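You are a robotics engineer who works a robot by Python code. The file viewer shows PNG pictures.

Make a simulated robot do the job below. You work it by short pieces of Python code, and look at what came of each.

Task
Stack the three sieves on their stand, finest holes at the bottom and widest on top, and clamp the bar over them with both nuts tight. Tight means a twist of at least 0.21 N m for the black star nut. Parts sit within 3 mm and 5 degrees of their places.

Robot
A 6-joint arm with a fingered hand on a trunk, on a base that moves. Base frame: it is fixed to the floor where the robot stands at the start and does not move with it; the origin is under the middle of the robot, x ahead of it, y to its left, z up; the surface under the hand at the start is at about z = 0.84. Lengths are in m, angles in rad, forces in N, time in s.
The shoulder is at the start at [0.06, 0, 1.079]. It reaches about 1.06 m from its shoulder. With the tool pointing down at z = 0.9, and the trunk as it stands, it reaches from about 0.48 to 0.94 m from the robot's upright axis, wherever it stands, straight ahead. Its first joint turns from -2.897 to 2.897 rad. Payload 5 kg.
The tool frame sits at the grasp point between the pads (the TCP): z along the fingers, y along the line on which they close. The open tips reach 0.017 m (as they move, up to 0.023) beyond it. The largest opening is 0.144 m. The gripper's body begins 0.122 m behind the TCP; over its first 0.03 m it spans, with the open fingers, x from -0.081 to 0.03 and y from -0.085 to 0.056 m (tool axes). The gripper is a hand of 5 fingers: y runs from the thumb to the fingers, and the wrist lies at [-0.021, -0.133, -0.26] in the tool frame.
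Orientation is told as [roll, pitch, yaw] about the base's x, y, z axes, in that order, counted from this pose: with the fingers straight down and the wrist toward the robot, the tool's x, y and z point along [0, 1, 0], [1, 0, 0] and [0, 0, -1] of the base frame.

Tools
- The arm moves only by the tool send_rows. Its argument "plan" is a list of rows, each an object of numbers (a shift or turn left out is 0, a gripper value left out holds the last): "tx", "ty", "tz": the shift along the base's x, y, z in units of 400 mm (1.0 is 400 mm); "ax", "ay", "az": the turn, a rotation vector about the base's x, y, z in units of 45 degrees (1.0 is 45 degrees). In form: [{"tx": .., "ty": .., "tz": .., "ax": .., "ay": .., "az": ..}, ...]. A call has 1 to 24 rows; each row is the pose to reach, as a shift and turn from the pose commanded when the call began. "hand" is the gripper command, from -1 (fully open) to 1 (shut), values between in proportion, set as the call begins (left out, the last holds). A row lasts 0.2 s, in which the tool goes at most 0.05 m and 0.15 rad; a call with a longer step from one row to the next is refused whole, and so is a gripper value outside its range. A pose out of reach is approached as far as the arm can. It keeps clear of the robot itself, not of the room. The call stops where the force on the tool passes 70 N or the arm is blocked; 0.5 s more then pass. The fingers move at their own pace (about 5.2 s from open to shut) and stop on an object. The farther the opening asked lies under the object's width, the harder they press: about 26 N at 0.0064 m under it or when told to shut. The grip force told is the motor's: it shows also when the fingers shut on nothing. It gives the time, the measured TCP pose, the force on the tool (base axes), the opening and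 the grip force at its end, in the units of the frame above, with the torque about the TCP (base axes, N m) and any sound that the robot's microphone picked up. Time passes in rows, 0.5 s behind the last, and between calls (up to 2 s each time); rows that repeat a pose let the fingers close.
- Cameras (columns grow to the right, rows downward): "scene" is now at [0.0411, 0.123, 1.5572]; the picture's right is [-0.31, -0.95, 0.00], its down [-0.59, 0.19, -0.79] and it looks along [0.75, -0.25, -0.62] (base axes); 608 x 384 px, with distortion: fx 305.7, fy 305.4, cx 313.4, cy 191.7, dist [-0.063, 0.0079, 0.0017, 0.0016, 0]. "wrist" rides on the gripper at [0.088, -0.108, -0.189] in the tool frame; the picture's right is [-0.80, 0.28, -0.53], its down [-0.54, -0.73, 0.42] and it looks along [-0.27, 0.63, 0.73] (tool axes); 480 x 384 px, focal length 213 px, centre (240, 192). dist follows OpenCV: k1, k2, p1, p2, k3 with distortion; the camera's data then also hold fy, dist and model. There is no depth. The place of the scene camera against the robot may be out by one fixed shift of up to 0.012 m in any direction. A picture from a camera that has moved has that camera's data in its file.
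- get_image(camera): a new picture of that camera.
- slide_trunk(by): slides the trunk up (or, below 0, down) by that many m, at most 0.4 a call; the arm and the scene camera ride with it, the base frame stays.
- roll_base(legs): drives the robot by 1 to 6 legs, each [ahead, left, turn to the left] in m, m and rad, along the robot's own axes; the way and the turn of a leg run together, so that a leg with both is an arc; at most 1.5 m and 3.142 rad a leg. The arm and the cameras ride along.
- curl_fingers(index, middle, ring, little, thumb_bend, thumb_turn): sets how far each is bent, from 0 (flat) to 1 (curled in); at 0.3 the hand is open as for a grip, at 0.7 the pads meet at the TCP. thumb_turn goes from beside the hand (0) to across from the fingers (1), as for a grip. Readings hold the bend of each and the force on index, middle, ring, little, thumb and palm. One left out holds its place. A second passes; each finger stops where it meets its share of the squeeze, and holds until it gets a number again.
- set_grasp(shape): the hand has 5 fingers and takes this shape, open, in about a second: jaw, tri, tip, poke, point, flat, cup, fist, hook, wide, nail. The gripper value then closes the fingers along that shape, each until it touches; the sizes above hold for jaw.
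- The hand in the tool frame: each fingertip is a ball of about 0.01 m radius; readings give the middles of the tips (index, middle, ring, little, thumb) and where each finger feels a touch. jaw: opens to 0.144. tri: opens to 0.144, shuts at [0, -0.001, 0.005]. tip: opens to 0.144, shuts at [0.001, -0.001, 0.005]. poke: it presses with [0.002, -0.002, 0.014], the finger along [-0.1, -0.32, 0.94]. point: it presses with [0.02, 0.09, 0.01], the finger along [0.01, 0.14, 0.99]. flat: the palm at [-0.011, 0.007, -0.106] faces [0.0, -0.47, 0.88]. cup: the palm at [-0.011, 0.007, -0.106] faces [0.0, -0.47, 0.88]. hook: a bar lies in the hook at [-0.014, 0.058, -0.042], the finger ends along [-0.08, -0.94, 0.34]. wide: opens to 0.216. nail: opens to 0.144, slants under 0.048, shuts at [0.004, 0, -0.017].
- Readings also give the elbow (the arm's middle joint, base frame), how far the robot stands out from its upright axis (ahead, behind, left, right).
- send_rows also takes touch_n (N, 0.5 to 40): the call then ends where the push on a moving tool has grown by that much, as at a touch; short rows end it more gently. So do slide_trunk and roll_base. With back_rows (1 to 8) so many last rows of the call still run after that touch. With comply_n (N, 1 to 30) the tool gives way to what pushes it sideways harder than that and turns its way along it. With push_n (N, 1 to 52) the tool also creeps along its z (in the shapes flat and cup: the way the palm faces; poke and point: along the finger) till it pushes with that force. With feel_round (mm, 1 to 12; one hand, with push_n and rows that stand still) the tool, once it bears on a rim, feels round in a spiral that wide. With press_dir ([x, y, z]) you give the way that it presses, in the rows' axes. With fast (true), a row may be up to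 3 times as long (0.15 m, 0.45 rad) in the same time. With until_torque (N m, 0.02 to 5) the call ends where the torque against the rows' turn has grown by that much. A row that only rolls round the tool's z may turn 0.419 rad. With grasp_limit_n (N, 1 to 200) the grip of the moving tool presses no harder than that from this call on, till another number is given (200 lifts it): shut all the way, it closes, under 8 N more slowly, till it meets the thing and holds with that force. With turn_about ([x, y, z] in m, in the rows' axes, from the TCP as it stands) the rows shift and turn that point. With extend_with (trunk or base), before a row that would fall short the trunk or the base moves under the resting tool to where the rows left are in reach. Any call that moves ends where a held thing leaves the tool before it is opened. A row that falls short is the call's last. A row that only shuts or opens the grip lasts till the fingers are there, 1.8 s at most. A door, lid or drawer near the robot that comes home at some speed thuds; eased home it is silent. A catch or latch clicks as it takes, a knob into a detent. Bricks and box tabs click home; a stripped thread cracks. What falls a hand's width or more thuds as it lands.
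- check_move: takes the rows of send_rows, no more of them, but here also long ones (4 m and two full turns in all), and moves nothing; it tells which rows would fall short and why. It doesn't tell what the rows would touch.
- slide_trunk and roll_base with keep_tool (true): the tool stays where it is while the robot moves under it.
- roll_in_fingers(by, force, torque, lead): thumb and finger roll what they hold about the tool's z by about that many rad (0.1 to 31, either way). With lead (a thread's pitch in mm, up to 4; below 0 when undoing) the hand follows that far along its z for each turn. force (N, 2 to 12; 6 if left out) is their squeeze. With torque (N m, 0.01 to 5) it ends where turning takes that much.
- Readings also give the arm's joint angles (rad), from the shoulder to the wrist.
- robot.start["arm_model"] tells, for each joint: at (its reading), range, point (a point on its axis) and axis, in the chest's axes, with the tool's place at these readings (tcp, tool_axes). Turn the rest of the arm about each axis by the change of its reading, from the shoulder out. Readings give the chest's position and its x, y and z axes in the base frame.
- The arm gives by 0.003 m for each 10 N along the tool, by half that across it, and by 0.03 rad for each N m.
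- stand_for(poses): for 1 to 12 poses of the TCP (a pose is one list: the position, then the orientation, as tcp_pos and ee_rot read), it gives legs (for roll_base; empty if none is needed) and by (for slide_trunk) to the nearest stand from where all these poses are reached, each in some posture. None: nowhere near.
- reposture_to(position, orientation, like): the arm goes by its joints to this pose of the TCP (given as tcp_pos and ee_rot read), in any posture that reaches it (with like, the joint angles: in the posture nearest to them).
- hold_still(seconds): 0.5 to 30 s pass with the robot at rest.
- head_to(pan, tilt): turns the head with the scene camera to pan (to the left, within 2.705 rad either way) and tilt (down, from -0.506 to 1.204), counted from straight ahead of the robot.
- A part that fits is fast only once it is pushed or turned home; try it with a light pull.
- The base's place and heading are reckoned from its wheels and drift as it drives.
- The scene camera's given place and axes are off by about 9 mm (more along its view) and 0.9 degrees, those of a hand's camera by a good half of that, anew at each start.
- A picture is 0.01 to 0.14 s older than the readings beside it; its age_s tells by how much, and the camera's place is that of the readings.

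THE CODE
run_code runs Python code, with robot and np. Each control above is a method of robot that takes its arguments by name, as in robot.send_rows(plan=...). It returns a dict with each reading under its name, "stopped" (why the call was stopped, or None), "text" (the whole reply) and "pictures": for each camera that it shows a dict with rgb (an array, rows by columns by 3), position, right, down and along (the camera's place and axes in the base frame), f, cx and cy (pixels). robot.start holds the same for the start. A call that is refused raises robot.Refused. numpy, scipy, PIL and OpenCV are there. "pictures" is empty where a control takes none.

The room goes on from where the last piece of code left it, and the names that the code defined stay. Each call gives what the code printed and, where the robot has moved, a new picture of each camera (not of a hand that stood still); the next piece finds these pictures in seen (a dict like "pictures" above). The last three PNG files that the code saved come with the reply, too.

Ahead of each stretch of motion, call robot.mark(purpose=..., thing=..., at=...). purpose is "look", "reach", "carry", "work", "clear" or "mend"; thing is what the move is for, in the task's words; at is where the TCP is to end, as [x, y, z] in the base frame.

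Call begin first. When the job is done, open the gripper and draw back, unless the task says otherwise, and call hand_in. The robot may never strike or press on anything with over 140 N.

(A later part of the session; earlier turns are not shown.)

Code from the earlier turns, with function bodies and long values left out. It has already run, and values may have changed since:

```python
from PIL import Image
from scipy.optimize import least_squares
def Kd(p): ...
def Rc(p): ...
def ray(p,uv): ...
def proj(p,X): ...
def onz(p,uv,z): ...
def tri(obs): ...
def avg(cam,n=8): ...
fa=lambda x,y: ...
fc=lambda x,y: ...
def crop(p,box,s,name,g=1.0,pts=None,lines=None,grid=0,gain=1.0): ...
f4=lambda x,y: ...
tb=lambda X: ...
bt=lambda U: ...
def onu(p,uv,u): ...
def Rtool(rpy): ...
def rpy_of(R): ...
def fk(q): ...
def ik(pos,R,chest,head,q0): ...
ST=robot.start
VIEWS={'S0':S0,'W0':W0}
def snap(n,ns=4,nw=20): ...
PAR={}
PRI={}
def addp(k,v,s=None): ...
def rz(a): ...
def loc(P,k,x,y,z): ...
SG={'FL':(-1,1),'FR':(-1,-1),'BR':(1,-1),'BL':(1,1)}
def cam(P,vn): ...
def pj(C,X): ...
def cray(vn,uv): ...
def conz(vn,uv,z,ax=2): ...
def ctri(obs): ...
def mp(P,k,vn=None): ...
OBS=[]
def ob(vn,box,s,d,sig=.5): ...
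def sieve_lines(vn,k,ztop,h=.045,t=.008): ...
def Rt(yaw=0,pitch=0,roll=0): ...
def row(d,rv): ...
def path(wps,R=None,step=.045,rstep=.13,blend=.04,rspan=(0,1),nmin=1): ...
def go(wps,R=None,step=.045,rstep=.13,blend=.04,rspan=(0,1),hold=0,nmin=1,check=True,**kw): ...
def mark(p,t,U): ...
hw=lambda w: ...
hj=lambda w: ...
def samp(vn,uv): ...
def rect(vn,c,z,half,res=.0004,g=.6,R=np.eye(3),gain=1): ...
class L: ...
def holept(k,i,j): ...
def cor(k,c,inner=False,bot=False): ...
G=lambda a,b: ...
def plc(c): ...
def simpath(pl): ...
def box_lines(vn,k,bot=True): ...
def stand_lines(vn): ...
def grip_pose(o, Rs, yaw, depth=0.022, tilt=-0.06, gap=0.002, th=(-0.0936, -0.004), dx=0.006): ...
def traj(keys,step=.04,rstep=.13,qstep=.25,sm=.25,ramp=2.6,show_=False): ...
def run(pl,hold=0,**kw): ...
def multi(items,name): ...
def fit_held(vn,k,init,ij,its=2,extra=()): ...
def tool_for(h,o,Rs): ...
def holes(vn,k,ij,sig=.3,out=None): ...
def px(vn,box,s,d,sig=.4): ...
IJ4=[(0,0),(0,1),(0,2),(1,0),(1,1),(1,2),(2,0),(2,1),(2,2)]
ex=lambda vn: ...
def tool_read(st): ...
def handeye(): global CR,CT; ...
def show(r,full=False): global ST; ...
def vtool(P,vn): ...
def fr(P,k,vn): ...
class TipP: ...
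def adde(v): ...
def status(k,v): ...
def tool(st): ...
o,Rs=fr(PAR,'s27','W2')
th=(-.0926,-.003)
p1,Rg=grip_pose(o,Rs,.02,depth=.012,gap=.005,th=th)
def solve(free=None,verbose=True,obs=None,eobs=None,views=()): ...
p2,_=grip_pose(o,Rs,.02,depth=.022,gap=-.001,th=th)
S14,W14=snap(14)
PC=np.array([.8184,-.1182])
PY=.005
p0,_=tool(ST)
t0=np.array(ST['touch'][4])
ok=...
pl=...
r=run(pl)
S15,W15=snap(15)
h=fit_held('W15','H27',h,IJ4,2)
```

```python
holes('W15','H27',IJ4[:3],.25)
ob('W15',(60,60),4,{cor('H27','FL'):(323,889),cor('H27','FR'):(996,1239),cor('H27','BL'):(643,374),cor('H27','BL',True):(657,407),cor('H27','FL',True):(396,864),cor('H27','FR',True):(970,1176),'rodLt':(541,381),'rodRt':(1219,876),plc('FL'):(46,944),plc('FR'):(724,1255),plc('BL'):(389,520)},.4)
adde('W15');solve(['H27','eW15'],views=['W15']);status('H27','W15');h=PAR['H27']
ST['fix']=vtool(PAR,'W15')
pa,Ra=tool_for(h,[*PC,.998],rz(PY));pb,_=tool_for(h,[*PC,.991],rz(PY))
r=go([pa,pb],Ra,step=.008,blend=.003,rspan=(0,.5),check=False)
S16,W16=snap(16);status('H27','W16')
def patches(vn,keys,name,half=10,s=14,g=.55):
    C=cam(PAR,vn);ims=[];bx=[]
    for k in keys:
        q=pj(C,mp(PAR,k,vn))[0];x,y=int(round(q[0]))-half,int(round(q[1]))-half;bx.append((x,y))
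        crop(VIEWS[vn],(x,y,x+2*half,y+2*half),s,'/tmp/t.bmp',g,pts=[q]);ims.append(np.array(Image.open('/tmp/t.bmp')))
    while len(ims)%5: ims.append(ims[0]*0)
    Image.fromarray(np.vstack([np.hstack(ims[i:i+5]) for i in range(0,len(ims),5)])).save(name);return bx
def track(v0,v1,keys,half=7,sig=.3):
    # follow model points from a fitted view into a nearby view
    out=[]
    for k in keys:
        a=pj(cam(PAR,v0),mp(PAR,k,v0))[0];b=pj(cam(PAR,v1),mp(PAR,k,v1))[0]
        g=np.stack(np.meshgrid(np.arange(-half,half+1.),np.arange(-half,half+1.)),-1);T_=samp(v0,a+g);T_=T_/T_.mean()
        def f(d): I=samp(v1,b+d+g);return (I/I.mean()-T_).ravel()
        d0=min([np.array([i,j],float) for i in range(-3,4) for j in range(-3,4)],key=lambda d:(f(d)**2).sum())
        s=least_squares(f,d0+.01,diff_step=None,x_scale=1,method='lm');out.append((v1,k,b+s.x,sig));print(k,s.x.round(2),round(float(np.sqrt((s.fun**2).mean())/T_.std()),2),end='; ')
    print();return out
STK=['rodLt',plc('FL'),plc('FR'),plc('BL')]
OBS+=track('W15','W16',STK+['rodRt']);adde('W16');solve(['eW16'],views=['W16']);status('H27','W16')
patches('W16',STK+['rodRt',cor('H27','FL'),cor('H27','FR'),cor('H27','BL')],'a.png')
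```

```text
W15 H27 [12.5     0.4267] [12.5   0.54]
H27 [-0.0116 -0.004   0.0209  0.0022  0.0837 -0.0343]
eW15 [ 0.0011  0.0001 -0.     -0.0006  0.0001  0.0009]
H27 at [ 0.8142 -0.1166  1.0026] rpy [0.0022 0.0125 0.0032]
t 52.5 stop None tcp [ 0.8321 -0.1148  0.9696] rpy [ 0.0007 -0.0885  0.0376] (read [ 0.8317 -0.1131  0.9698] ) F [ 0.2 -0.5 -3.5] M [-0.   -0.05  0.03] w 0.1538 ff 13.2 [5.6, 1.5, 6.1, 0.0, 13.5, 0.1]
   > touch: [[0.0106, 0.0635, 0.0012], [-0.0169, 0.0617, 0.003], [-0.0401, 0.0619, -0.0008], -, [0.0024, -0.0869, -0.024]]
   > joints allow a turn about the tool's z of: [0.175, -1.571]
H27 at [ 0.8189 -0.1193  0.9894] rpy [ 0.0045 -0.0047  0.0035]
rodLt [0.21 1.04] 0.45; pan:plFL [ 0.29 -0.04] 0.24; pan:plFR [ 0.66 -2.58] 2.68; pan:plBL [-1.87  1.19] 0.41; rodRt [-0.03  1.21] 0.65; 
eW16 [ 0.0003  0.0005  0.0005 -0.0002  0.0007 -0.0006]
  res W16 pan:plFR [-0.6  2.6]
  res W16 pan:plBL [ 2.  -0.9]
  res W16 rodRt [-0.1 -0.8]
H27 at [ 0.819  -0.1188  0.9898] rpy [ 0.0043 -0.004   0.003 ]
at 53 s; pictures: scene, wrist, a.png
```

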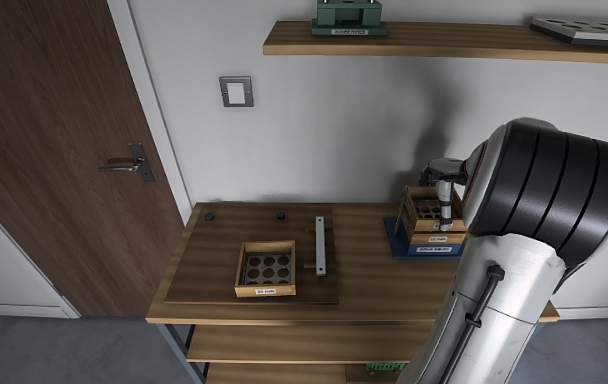

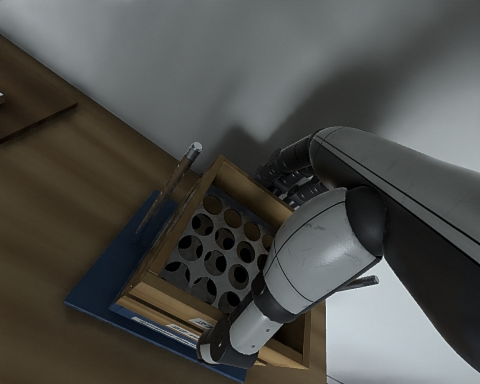

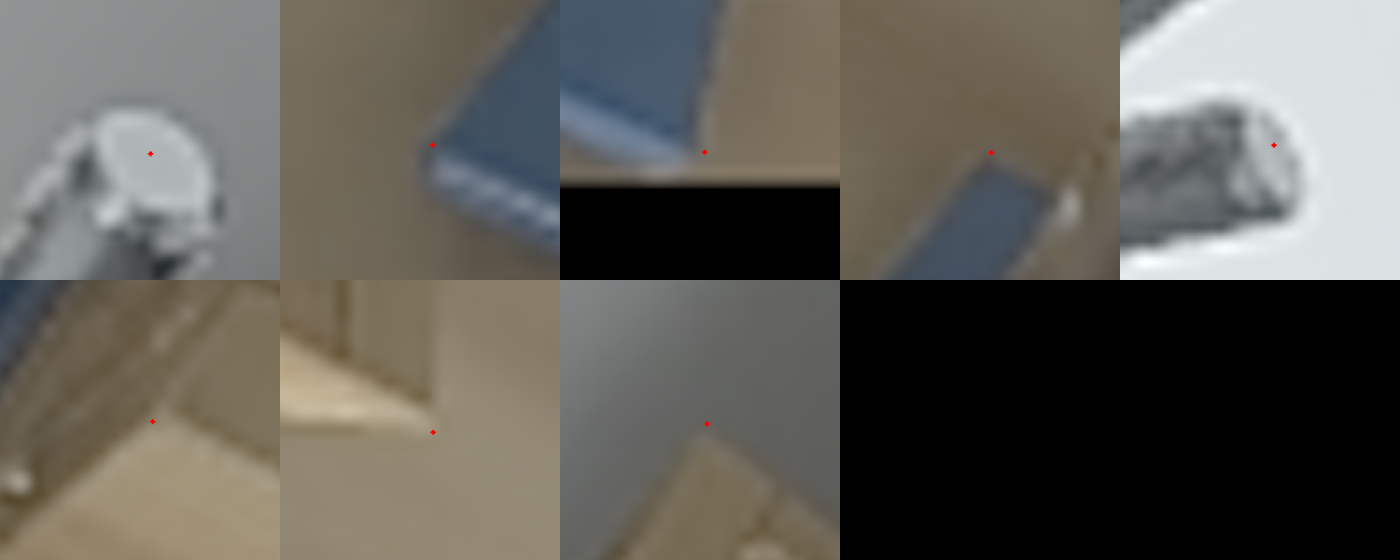

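```python
OBS[:]=[o for o in OBS if not(o[0]=='W16' and repr(o[1]) in('pan:plFR','pan:plBL'))]
p0,_=tool(ST)
r=go([p0+[-.0004,.0003,-.013]],None,step=.005,touch_n=4,check=False)
S17,W17=snap(17);status('H27','W17')
multi([(S17,(380,160,490,270),7,.6),(W17,(90,220,245,375),5,.55)],'a.png')
```

```text
t 53.9 stop stopped in row 4: the force on the tool changed by as much as was asked; the commanded pose now lies on the row's line, as far along as the tool got tcp [ 0.8332 -0.1142  0.964 ] rpy [ 0.0004 -0.0872  0.0379] (read [ 0.832  -0.1139  0.9649] ) F [-0.1  0.2 -1.1] M [ 0.07 -0.04  0.01] w 0.1539 ff 13.3 [5.5, 1.5, 5.9, 0.1, 13.5, 0.0]
   > touch: [[0.0103, 0.062, 0.0018], [-0.0155, 0.0613, 0.0032], [-0.04, 0.0613, -0.001], -, [0.0021, -0.0861, -0.0245]]
   > joints allow a turn about the tool's z of: [0.175, -1.571]
   > stopped in row 4: the force on the tool changed by as much as was asked; the commanded pose now lies on the row's line, as far along as the tool got
H27 at [ 0.8199 -0.1187  0.9838] rpy [ 0.0042 -0.0035  0.0038]
at 54 s; pictures: scene, wrist, a.png
```

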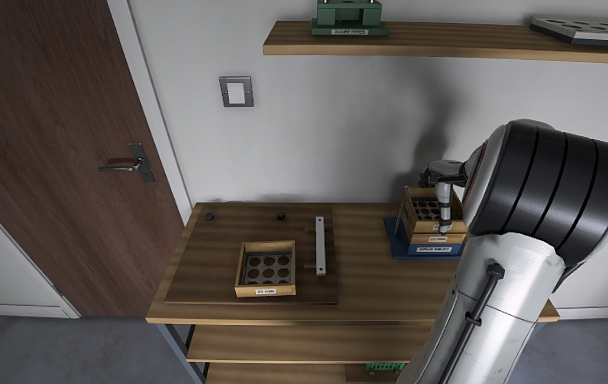

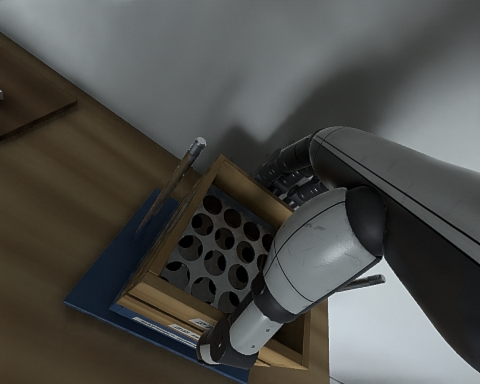

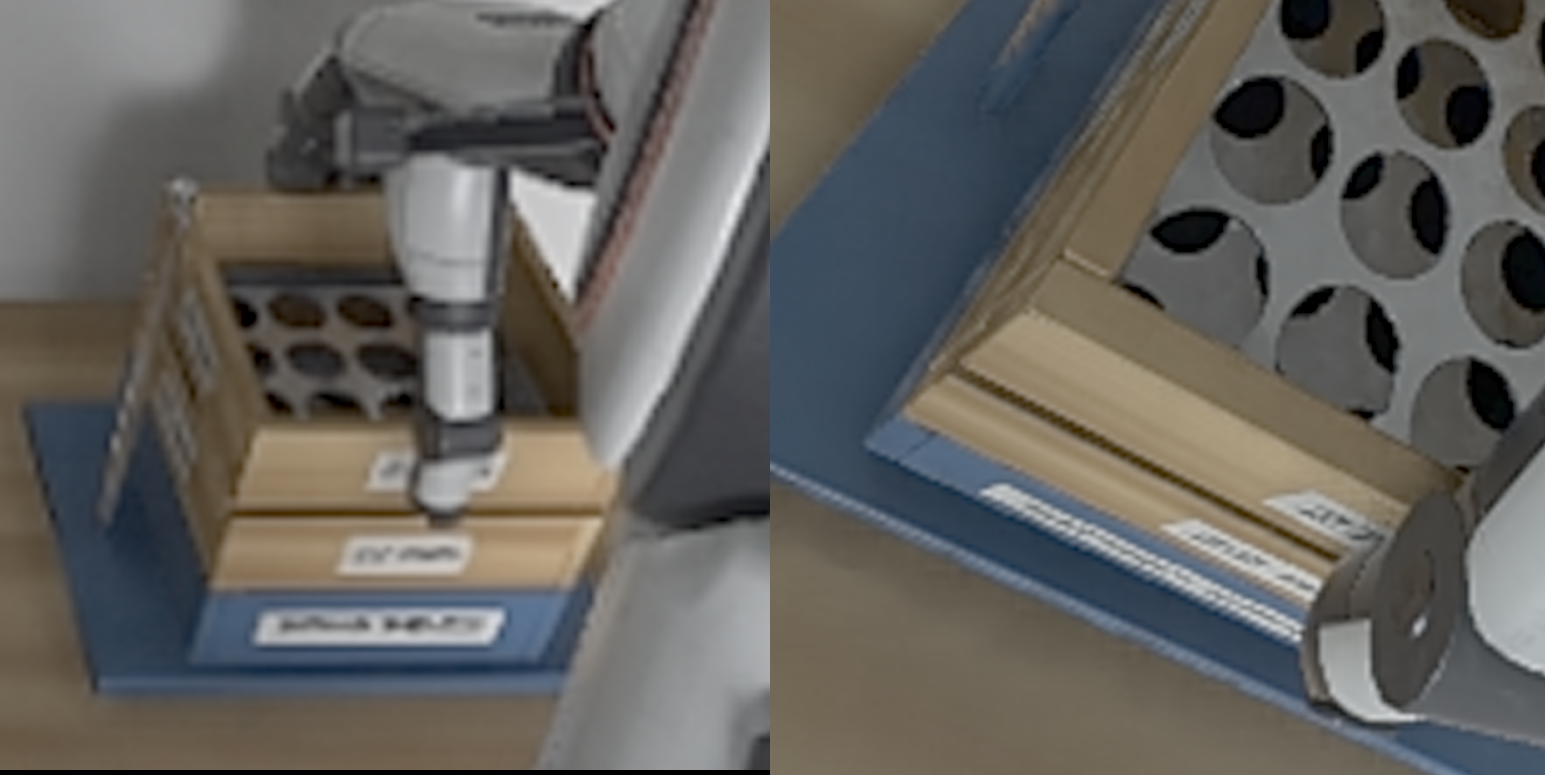

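```python
pl=[row([-.0016,.0003,.0002],[0,0,0]),row([-.0018,.0003,-.001],[0,0,0]),row([-.0018,.0003,-.004],[0,0,0]),row([-.0018,.0003,-.006],[0,0,0]),row([-.0018,.0003,-.008],[0,0,0])]
r=robot.send_rows(plan=pl,touch_n=4);show(r)
S18,W18=snap(18);status('H27','W18')
multi([(S18,(380,160,490,270),7,.6),(W18,(90,220,245,375),5,.55)],'a.png')
```

```text
t 55.5 stop stopped in row 5: the force on the tool changed by as much as was asked; the commanded pose now lies on the row's line, as far along as the tool got tcp [ 0.8309 -0.1136  0.9599] rpy [-0.0008 -0.0822  0.0382] (read [ 0.8314 -0.1127  0.961 ] ) F [-1.3 -0.9 -0.7] M [0.05 0.13 0.  ] w 0.1539 ff 13.1 [5.5, 1.5, 6.2, 0.1, 13.6, 0.0]
   > touch: [[0.0099, 0.0625, 0.0015], [-0.0154, 0.0614, 0.0029], [-0.0401, 0.0608, -0.0013], -, [0.0023, -0.0861, -0.0239]]
   > joints allow a turn about the tool's z of: [0.175, -1.571]
   > stopped in row 5: the force on the tool changed by as much as was asked; the commanded pose now lies on the row's line, as far along as the tool got
H27 at [ 0.8177 -0.1181  0.9798] rpy [0.0028 0.0015 0.004 ]
at 56 s; pictures: scene, wrist, a.png
```

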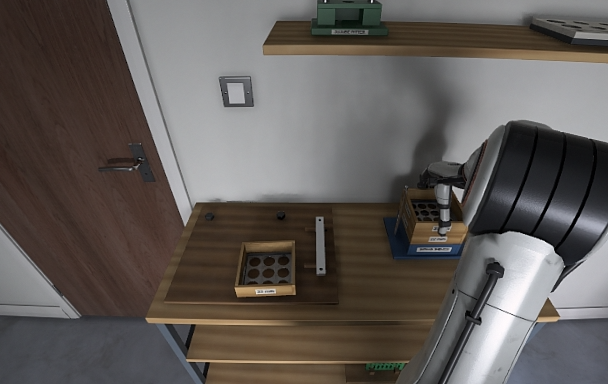

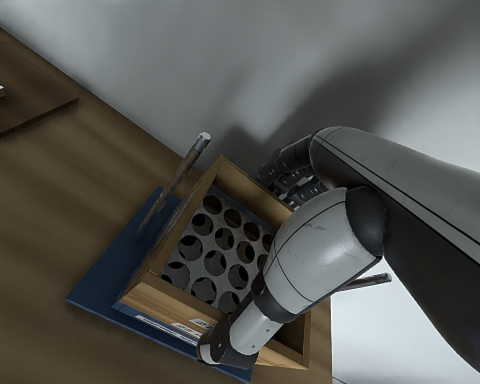

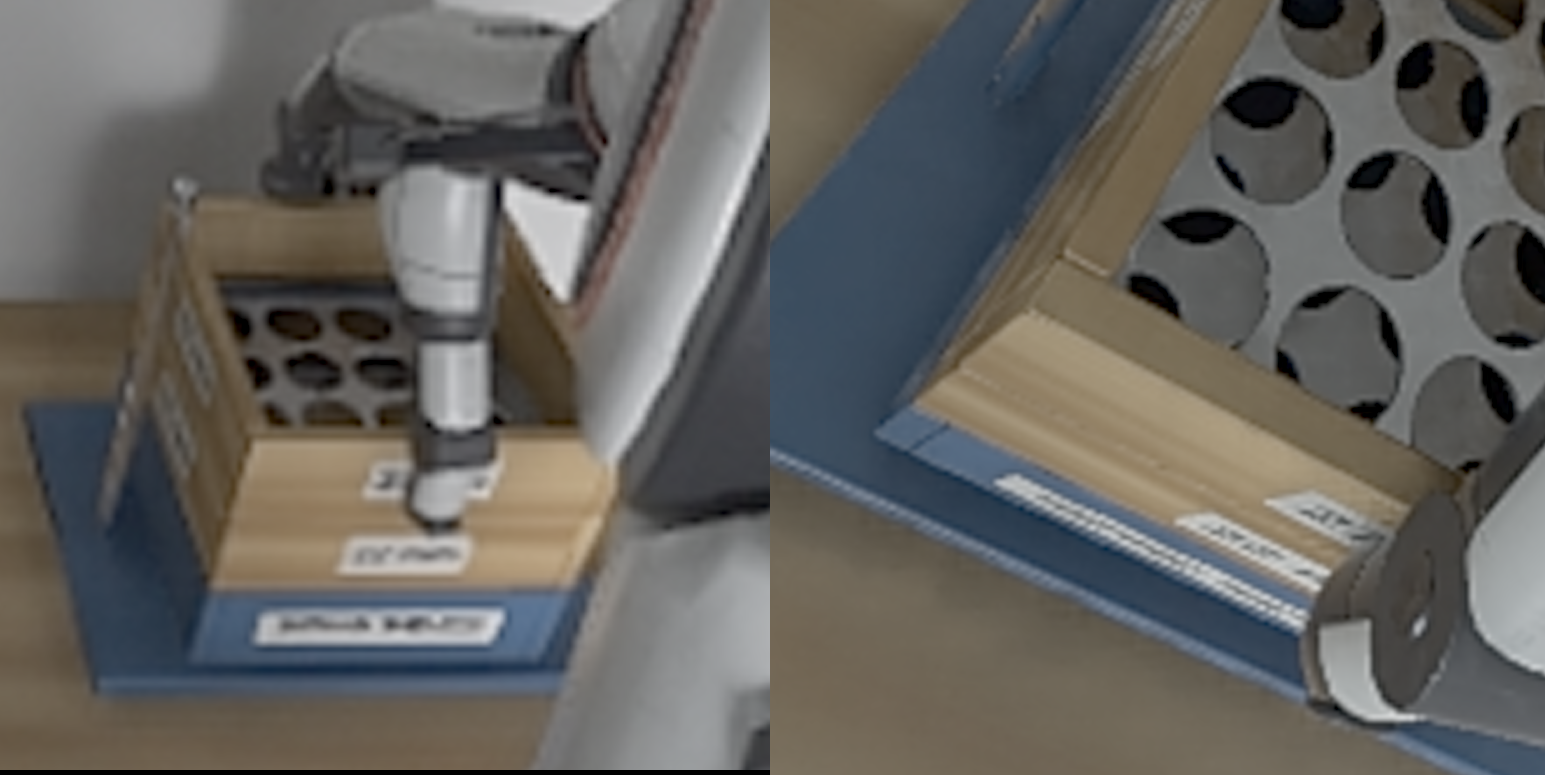

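```python
p0,Rn=tool(ST)
mark('clear','middle sieve (27 mm)',p0+[-.03,0,.06])
r=robot.curl_fingers(index=.25,middle=.26,ring=.25);show(r);print(r['fingertips'])
p0,Rn=tool(ST)
r=go([p0+[-.009,0,.001],p0+[-.009,0,.047],p0+[-.03,0,.06]],None,step=.025,blend=.012,check=False)
S19,W19=snap(19)
addp('P27b',[*PC,.980,0,0,PY])
crop(W19,(60,60,400,384),4,'a.png',.55,pts=[pj(cam(PAR,'W19'),mp(PAR,k,'W19'))[0] for k in STK+[cor('P27b',c,i) for c in SG for i in(0,1)]])
o,Rs=fr(PAR,'s32','W2')
p1,Rg=grip_pose(o,Rs,.025,depth=.012,gap=.005,th=th);p2,_=grip_pose(o,Rs,.025,depth=.022,gap=-.001,th=th)
pl=traj([([.67,-.11,1.045],None),([.675,.10,1.04],None),([.69,.31,1.01],Rg),(p1+[0,0,.05],Rg)],step=.047,qstep=.3,show_=True)
```

```text
t 56.8 stop None tcp [ 0.8301 -0.1136  0.9589] rpy [-0.0001 -0.0863  0.0348] (read [ 0.8301 -0.1133  0.9598] ) F [-2.2 -0.4 -0.2] M [-0.02 -0.02  0.01] w 0.1689 ff 1.1 [0.0, 0.0, 0.0, 0.0, 1.5, 0.0]
   > mean force: [-1.17, 0.65, -0.16]
   > touch: [-, -, -, -, [0.0013, -0.0848, -0.0272]]
[[0.0102, 0.0866, 0.0022], [-0.0165, 0.09, 0.0027], [-0.0411, 0.0858, -0.0029], [-0.0613, 0.091, -0.0332], [0.0027, -0.0983, -0.0052]]
t 58.3 stop None tcp [ 0.8018 -0.1132  1.0213] rpy [-0.0019 -0.0887  0.0359] (read [ 0.8008 -0.1124  1.0222] ) F [-0.1  0.5 -0.4] M [-0.03  0.01 -0.04] w 0.1749 ff 0.0 [0.0, 0.0, 0.1, 0.0, 0.0, 0.1]
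   > joints allow a turn about the tool's z of: [0.175, -1.571]
rows 15 ikerr 0.0 shelf 0.164 qmin [-0.23 -0.34  0.    1.79 -1.12  0.42 -1.43] qmax [1.   0.23 0.   2.36 0.58 0.78 1.26]
[ 0.784 -0.113  1.025] [-0.   -0.09  0.04]
[ 0.749 -0.112  1.031] [-0.   -0.09  0.04]
[ 0.703 -0.105  1.039] [-0.   -0.09  0.04]
[ 0.676 -0.07   1.043] [-0.   -0.09  0.04]
[ 0.673 -0.023  1.043] [-0.   -0.09  0.04]
[0.673 0.024 1.042] [-0.   -0.09  0.04]
[0.675 0.071 1.04 ] [-0.   -0.09  0.04]
[0.677 0.117 1.036] [-0.   -0.08  0.04]
[0.679 0.16  1.031] [-0.   -0.08  0.05]
[0.682 0.203 1.025] [-0.   -0.07  0.06]
[0.685 0.248 1.018] [-0.   -0.07  0.07]
[0.688 0.294 1.006] [-0.   -0.06  0.08]
[0.686 0.331 0.978] [-0.   -0.06  0.08]
[0.682 0.35  0.951] [-0.   -0.06  0.08]
[0.68  0.359 0.938] [ 0.   -0.06  0.08]
at 58 s; pictures: scene, wrist, a.png
```

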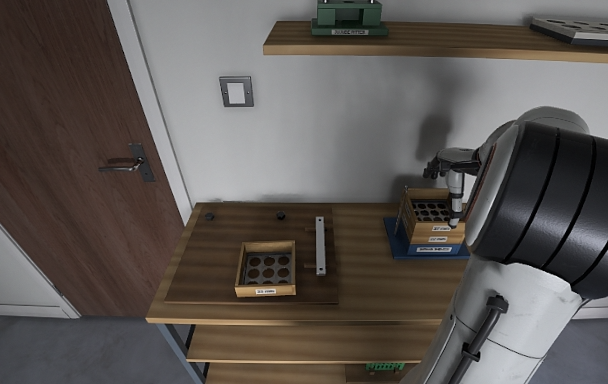

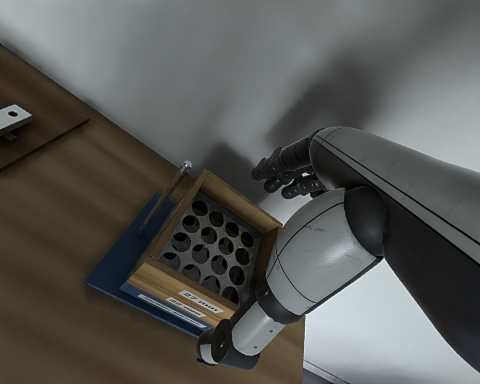

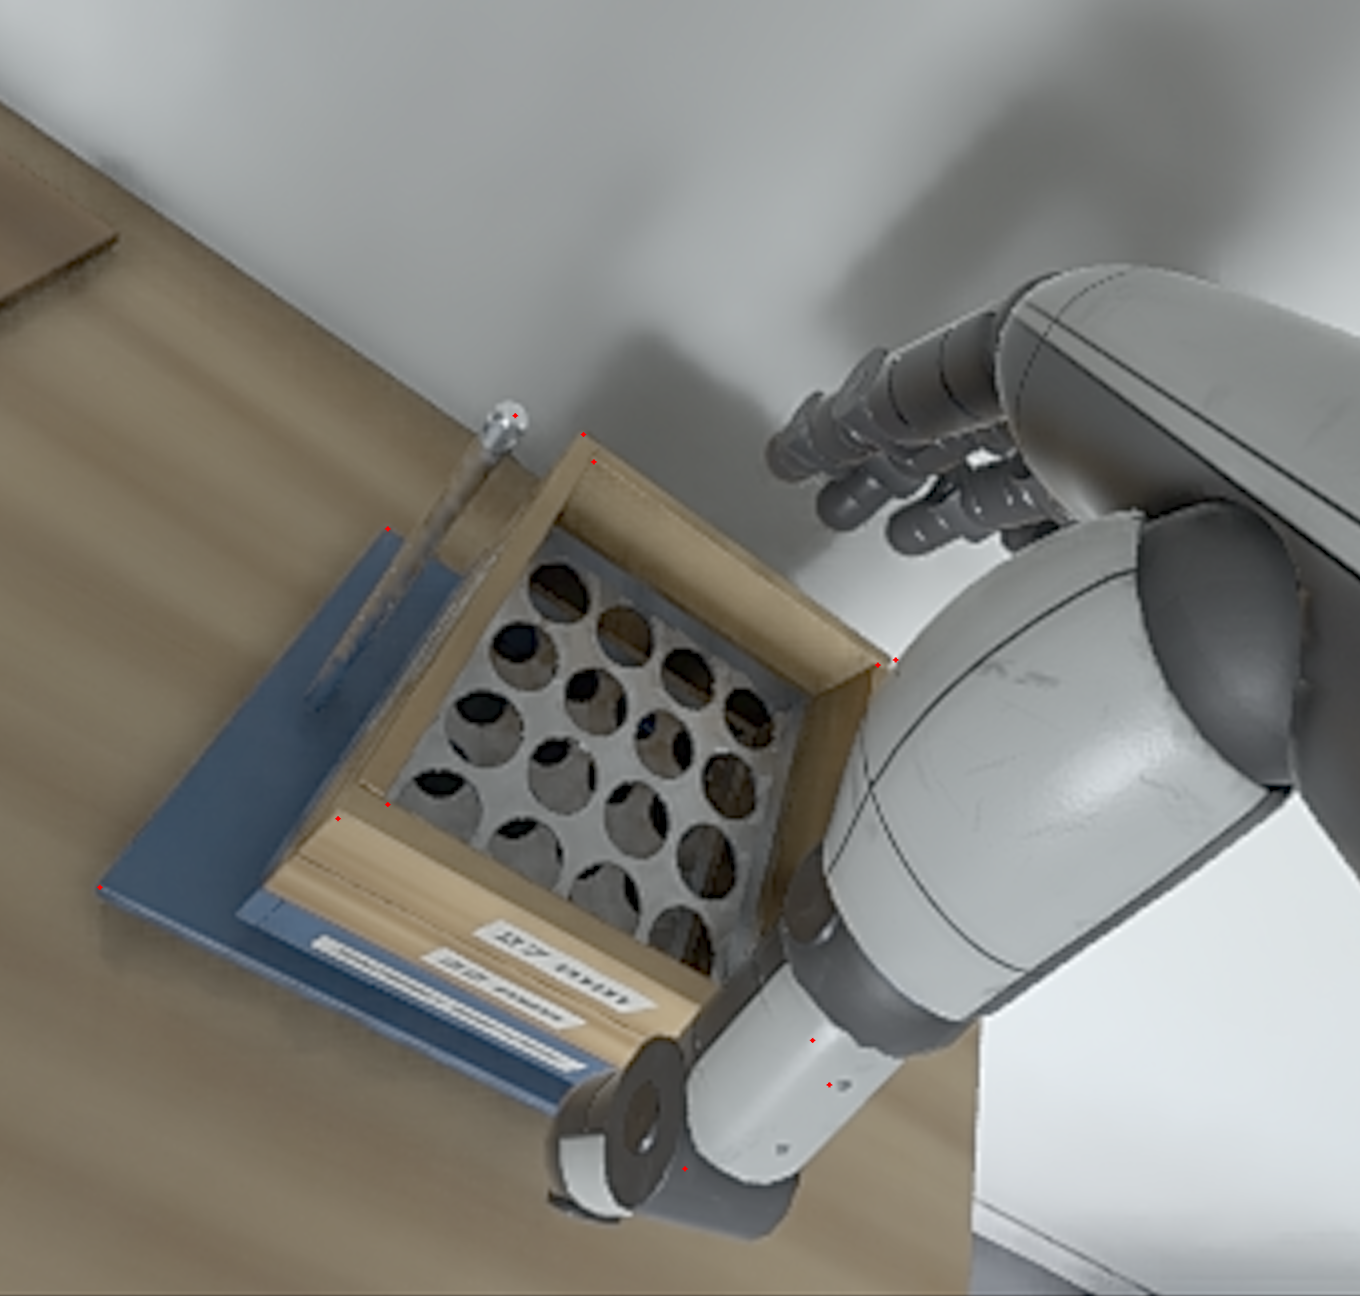

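```python
ob('W19',(60,60),4,{cor('P27b','FL'):(336,811),cor('P27b','FL',True):(386,801),cor('P27b','BL'):(584,433),cor('P27b','BR',True):(874,663),plc('FL'):(96,887),plc('BL'):(385,529),'rodLt':(511,416)},.45)
adde('W19');PRI['P27b']=(np.array([*PC,.9798,0,0,PY]),np.array([.002,.002,.0005,.001,.001,.01]));solve(['P27b','eW19'],views=['W19'])
mark('reach','widest sieve (32 mm)',p2)
r=run(pl,hand=hw(.165));print(r['fingertips'],r['bend'])
S20,W20=snap(20)
IJ3=[(0,0),(0,1),(1,0),(1,1),(0,2)]
holes('W20','s32',IJ3,.25);adde('W20');solve(['eW20'],views=['W20'])
crop(W20,(0,0,480,384),3,'a.png',.55,lines=box_lines('W20','s32')[:2],pts=[pj(cam(PAR,'W20'),mp(PAR,k))[0] for k in['nutL','nutR']])
if np.abs(PAR['eW20'][:3]).max()<.0015 and abs(r['fingertips'][4][1]+.0926)<.0015:
    ST['fix']=vtool(PAR,'W20')
    r=go([p1,p2],Rg,step=.02,blend=.01,rspan=(0,.5),check=False)
    r=robot.curl_fingers(index=.45,middle=.45,ring=.45);show(r);print(r['bend'],r['fingertips'])
    S21,W21=snap(21)
    h=fit_held('W21','H32',[-.010,-.005,.02,0,.07,-.03],IJ3[:4],3)
    crop(W21,(60,60,400,384),4,'b.png',.55,pts=[pj(cam(PAR,'W21'),mp(PAR,k,'W21'))[0] for k in [cor('H32',c,i) for c in SG for i in(0,1)]])
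```

```text
P27b [ 0.8196 -0.1181  0.9797  0.0001  0.      0.0016]
eW19 [ 0.0002 -0.0005  0.0004 -0.0008 -0.0004 -0.0003]
t 62.4 stop None tcp [0.68   0.3568 0.9359] rpy [-0.0038 -0.0648  0.0815] (read [0.6793 0.3586 0.9362] ) F [-0.7  0.3  0.2] M [-0.02 -0.04 -0.03] w 0.1652 ff 0.0 [0.0, 0.1, 0.1, 0.0, 0.1, 0.1]
   > joints allow a turn about the tool's z of: [3.316, -0.175]
[[0.0095, 0.0908, -0.0014], [-0.0156, 0.0933, -0.0013], [-0.0382, 0.0933, -0.0066], [-0.0612, 0.0871, -0.0314], [-0.0004, -0.0946, -0.0042]] [0.27, 0.26, 0.25, 0.23, 0.06, 0.97]
W20 s32 [16.38   0.178] [16.4  0.2]
eW20 [-0.0007  0.0007 -0.0004  0.0009  0.0011  0.0001]
at 62 s; pictures: scene, wrist, a.png
```

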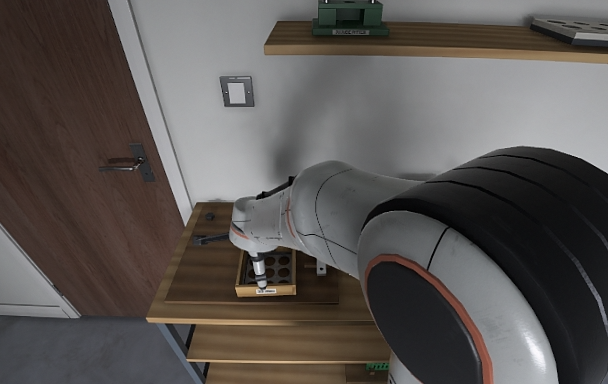

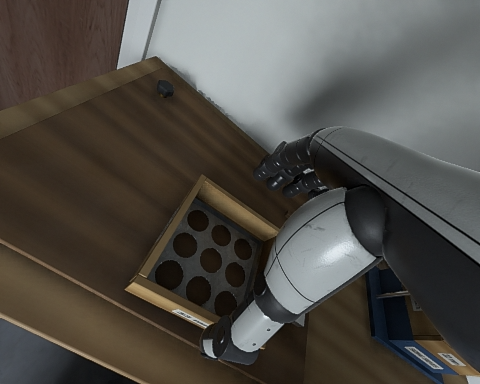

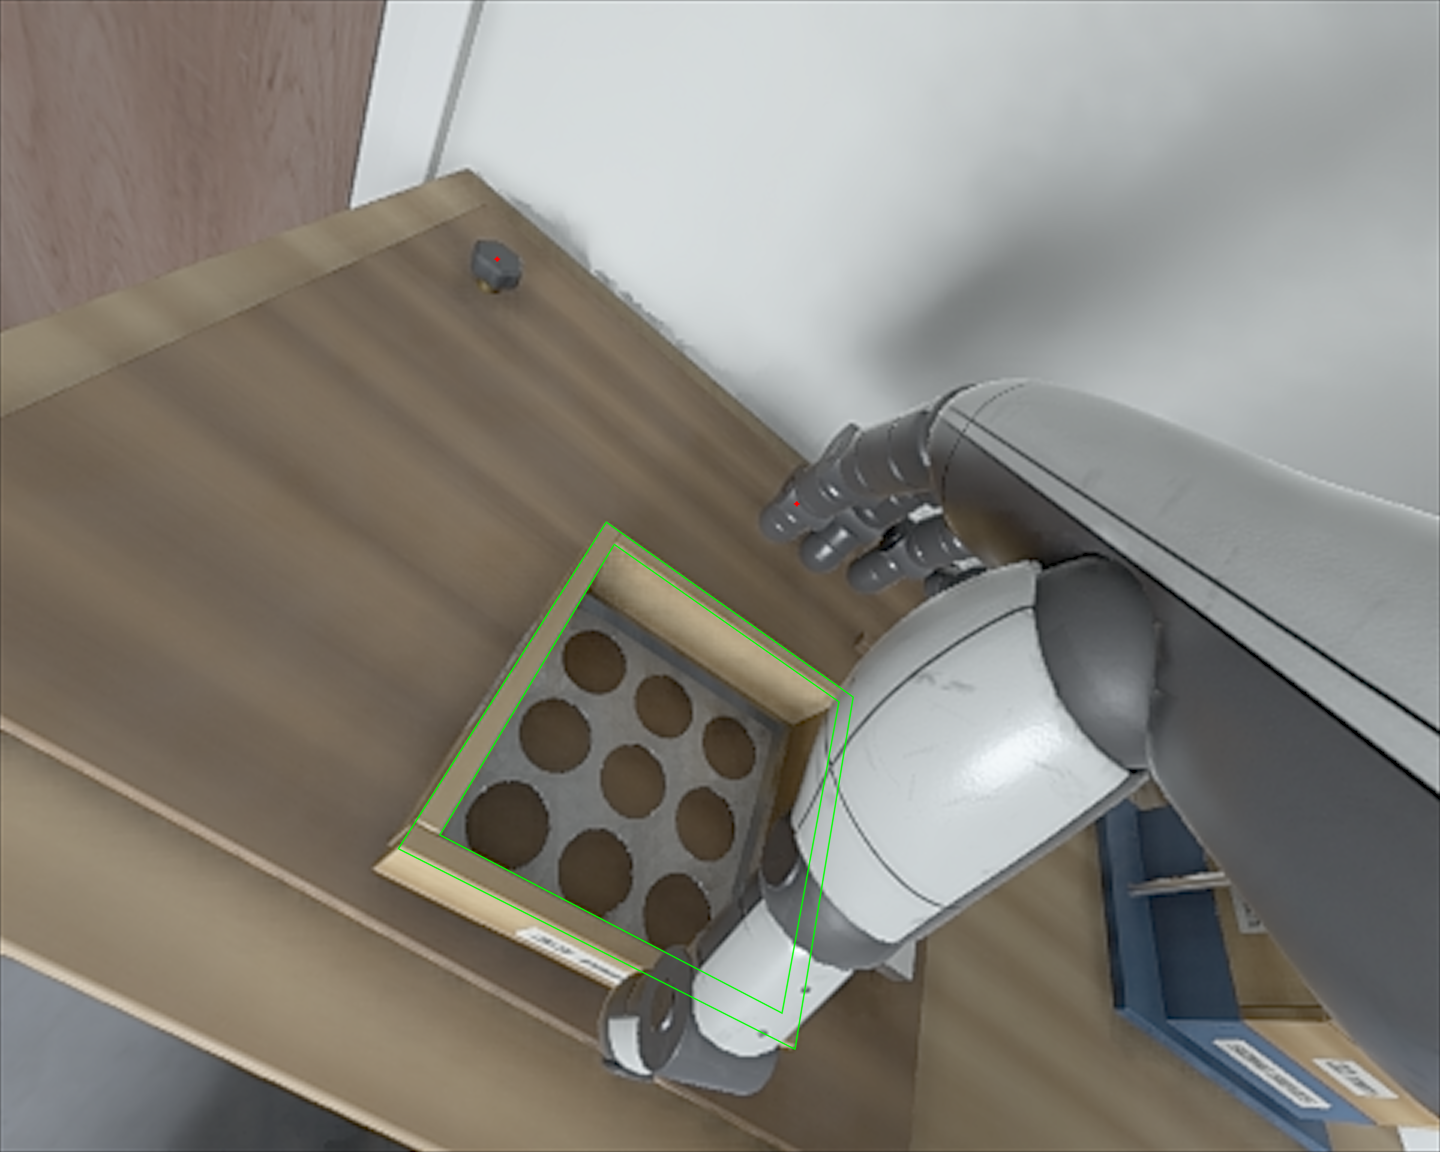

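```python
ST['fix']=vtool(PAR,'W20')
r=go([p1,p2],Rg,step=.02,blend=.01,rspan=(0,.5),check=False)
r=robot.curl_fingers(index=.45,middle=.45,ring=.45);show(r);print(r['bend'],r['fingertips'])
S21,W21=snap(21)
h=fit_held('W21','H32',[-.010,-.005,.02,0,.07,-.03],IJ3[:4],3)
crop(W21,(60,60,400,384),4,'b.png',.55,pts=[pj(cam(PAR,'W21'),mp(PAR,k,'W21'))[0] for k in [cor('H32',c,i) for c in SG for i in(0,1)]])
if r['finger_force']>10 and min(r['finger forces'][0],r['finger forces'][2])>2:
    mark('carry','widest sieve (32 mm)',tool_for(h,[*PC,1.022],rz(PY))[0])
    p0,_=tool(ST)
    r=go([p0+[0,0,.045],p0+[0,-.02,.07]],None,step=.028,blend=.02,check=False)
```

```text
t 63.7 stop None tcp [0.6853 0.3614 0.8771] rpy [-0.0015 -0.0528  0.0829] (read [0.6871 0.3611 0.878 ] ) F [-0.7 -0.2  1.1] M [-0.01 -0.03  0.02] w 0.1653 ff 0.1 [0.0, 0.1, 0.0, 0.1, 0.9, 0.1]
   > touch: [-, -, -, -, [-0.0005, -0.0818, -0.0239]]
   > joints allow a turn about the tool's z of: [3.316, -0.175]
t 65.0 stop None tcp [0.6875 0.3605 0.8784] rpy [-0.0038 -0.0596  0.0827] (read [0.688  0.3604 0.8791] ) F [ 0.4 -0.4 -1.1] M [-0.01 -0.17  0.01] w 0.1539 ff 13.8 [6.5, 2.2, 5.4, 0.0, 13.5, 0.0]
   > mean force: [-0.22, -0.02, 0.03]
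   > touch: [[0.0103, 0.0629, 0.0027], [-0.0152, 0.0624, 0.0026], [-0.0389, 0.0614, 0.0001], -, [0.0017, -0.086, -0.0251]]
[0.37, 0.37, 0.38, 0.23, 0.01, 0.96] [[0.01, 0.0698, 0.0042], [-0.0156, 0.0704, 0.0028], [-0.0402, 0.0679, 0.0004], [-0.0612, 0.0871, -0.0314], [0.002, -0.0977, -0.0047]]
W21 H32 [16.475   0.1275] [16.5   0.19]
W21 H32 [16.425   0.1375] [16.5   0.19]
W21 H32 [16.425  0.145] [16.5  0.2]
W21 H32 [-0.012  -0.0057  0.0197  0.0041  0.0579 -0.0366] res [0. 0. 0. 0.]
t 66.2 stop None tcp [0.6881 0.3392 0.9476] rpy [ 0.0003 -0.0572  0.0832] (read [0.6871 0.3399 0.9486] ) F [ 1.  -0.3 -2.2] M [ 0.04 -0.01 -0.02] w 0.1536 ff 14.0 [6.2, 1.5, 6.3, 0.0, 14.2, 0.1]
   > touch: [[0.0095, 0.0627, 0.0032], [-0.0161, 0.0615, 0.003], [-0.0393, 0.0602, -0.0003], -, [0.0014, -0.0854, -0.025]]
   > joints allow a turn about the tool's z of: [3.491, 0.0]
at 66 s; pictures: scene, wrist, b.png
```

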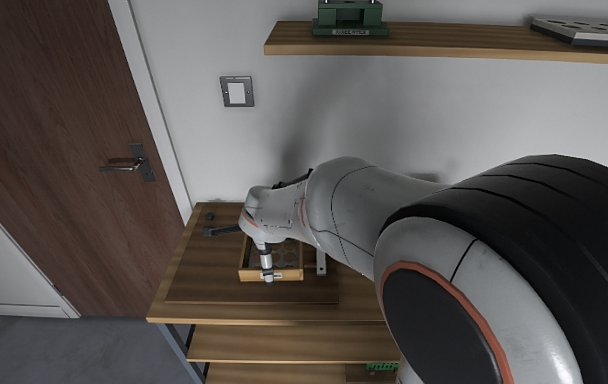

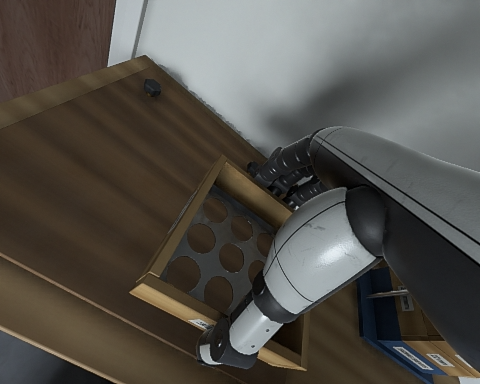

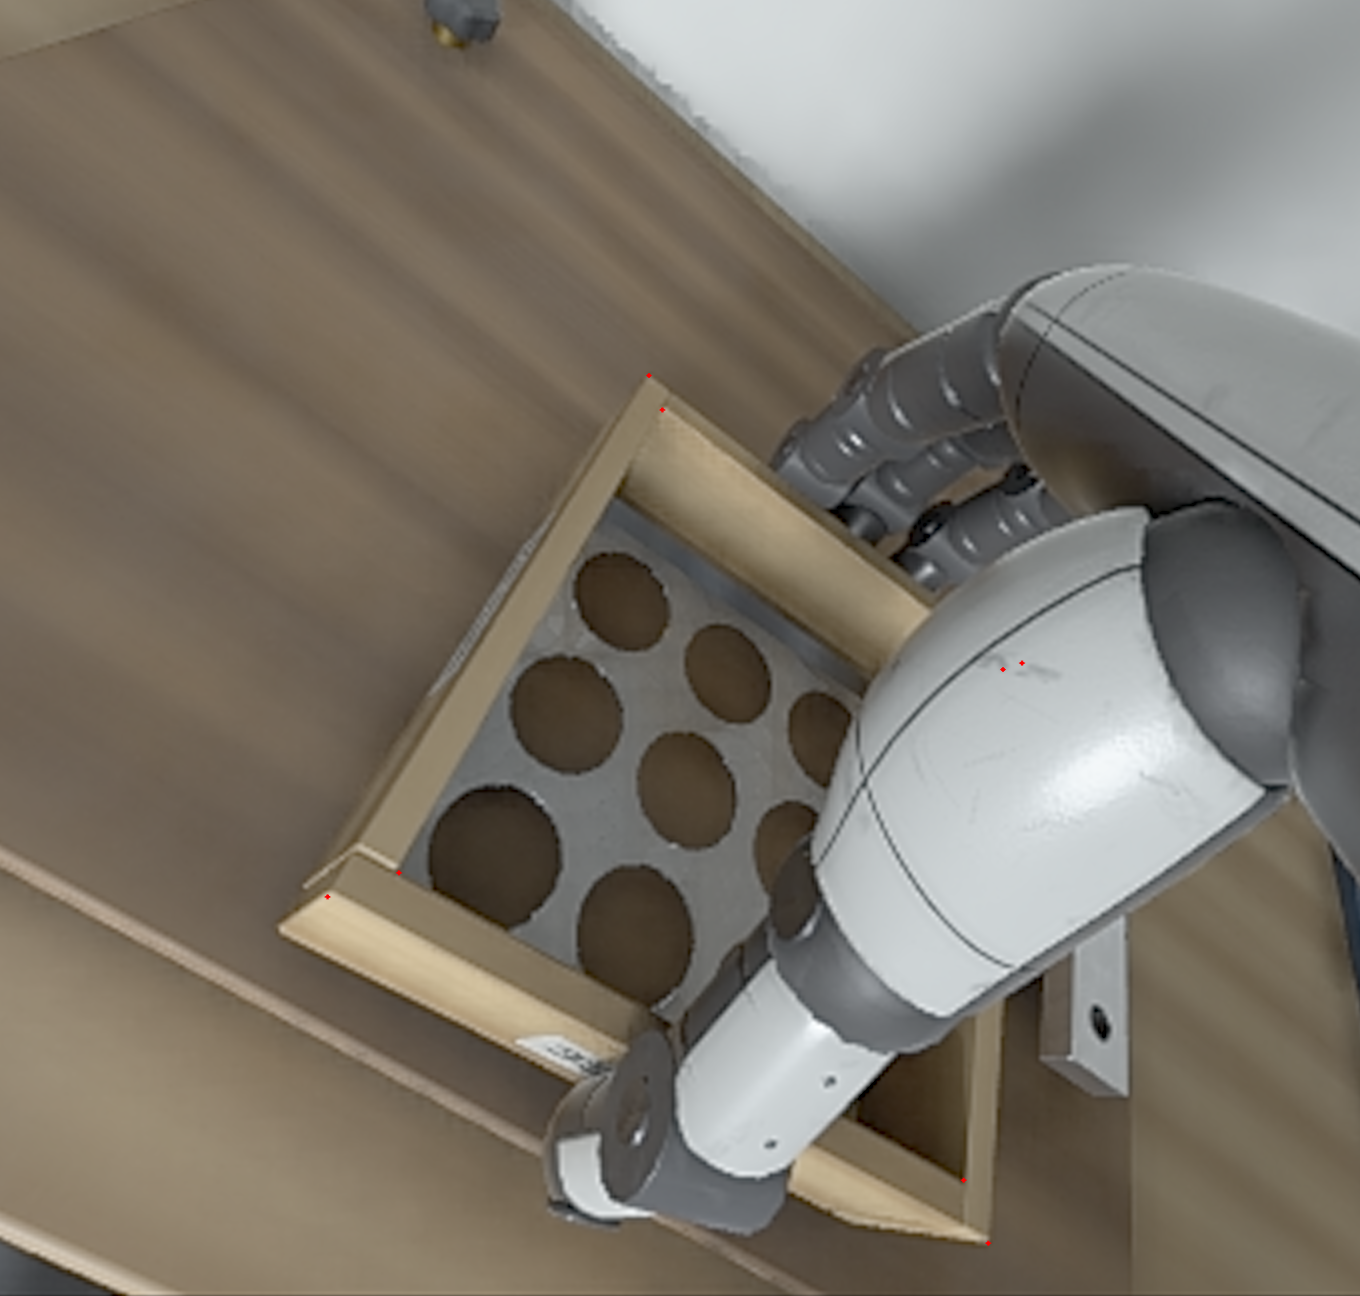

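```python
S22,W22=snap(22)
PC=np.array([.8192,-.1181]);PY=.003
pl=traj([tool_for(h,[.675,.14,1.052],rz(PY)),tool_for(h,[.675,-.02,1.055],rz(PY)),tool_for(h,[.675,PC[1],1.055],rz(PY)),tool_for(h,[*PC,1.044],rz(PY))],step=.037,qstep=.25,show_=True)
r=run(pl)
S23,W23=snap(23);status('H32','W23')
HK=[cor('H32',c,i) for c in['FL','FR','BL'] for i in(0,1)]
crop(W23,(60,60,400,384),4,'a.png',.55,pts=[pj(cam(PAR,'W23'),mp(PAR,k,'W23'))[0] for k in STK+['rodRt']+HK])
bx=patches('W23',STK+HK,'b.png')
```

```text
rows 18 ikerr 0.0 shelf 0.137 qmin [-0.17 -0.28  0.    1.67 -1.    0.37 -1.37] qmax [0.98 0.31 0.   2.35 0.52 0.78 1.1 ]
[0.688 0.326 0.953] [-0.   -0.06  0.08]
[0.688 0.3   0.965] [-0.   -0.06  0.07]
[0.688 0.267 0.979] [-0.   -0.06  0.07]
[0.688 0.235 0.993] [-0.   -0.06  0.06]
[0.688 0.203 1.007] [-0.   -0.06  0.05]
[0.688 0.17  1.019] [-0.   -0.06  0.05]
[0.688 0.134 1.028] [-0.   -0.06  0.04]
[0.688 0.098 1.033] [-0.01 -0.06  0.04]
[0.688 0.061 1.034] [-0.01 -0.06  0.04]
[0.688 0.024 1.035] [-0.01 -0.06  0.04]
[ 0.688 -0.012  1.036] [-0.01 -0.06  0.04]
[ 0.688 -0.049  1.036] [-0.01 -0.06  0.04]
[ 0.691 -0.085  1.036] [-0.01 -0.06  0.04]
[ 0.717 -0.108  1.034] [-0.01 -0.06  0.04]
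[ 0.753 -0.112  1.031] [-0.01 -0.06  0.04]
[ 0.79  -0.112  1.028] [-0.01 -0.06  0.04]
[ 0.818 -0.112  1.026] [-0.01 -0.06  0.04]
[ 0.832 -0.112  1.025] [-0.01 -0.06  0.04]
t 70.3 stop None tcp [ 0.8292 -0.1115  1.0263] rpy [-0.0028 -0.0519  0.0402] (read [ 0.8288 -0.111   1.0259] ) F [ 0.4  0.8 -1.4] M [ 0.   -0.07  0.01] w 0.1536 ff 14.4 [6.2, 1.5, 6.4, 0.1, 14.1, 0.1]
   > touch: [[0.0097, 0.0626, 0.003], [-0.0151, 0.0611, 0.0037], [-0.0392, 0.0614, -0.0002], -, [0.0022, -0.0857, -0.0253]]
   > joints allow a turn about the tool's z of: [0.175, -1.571]
H32 at [ 0.8164 -0.1177  1.0454] rpy [0.0022 0.006  0.0036]
at 70 s; pictures: scene, wrist, a.png, b.png
```

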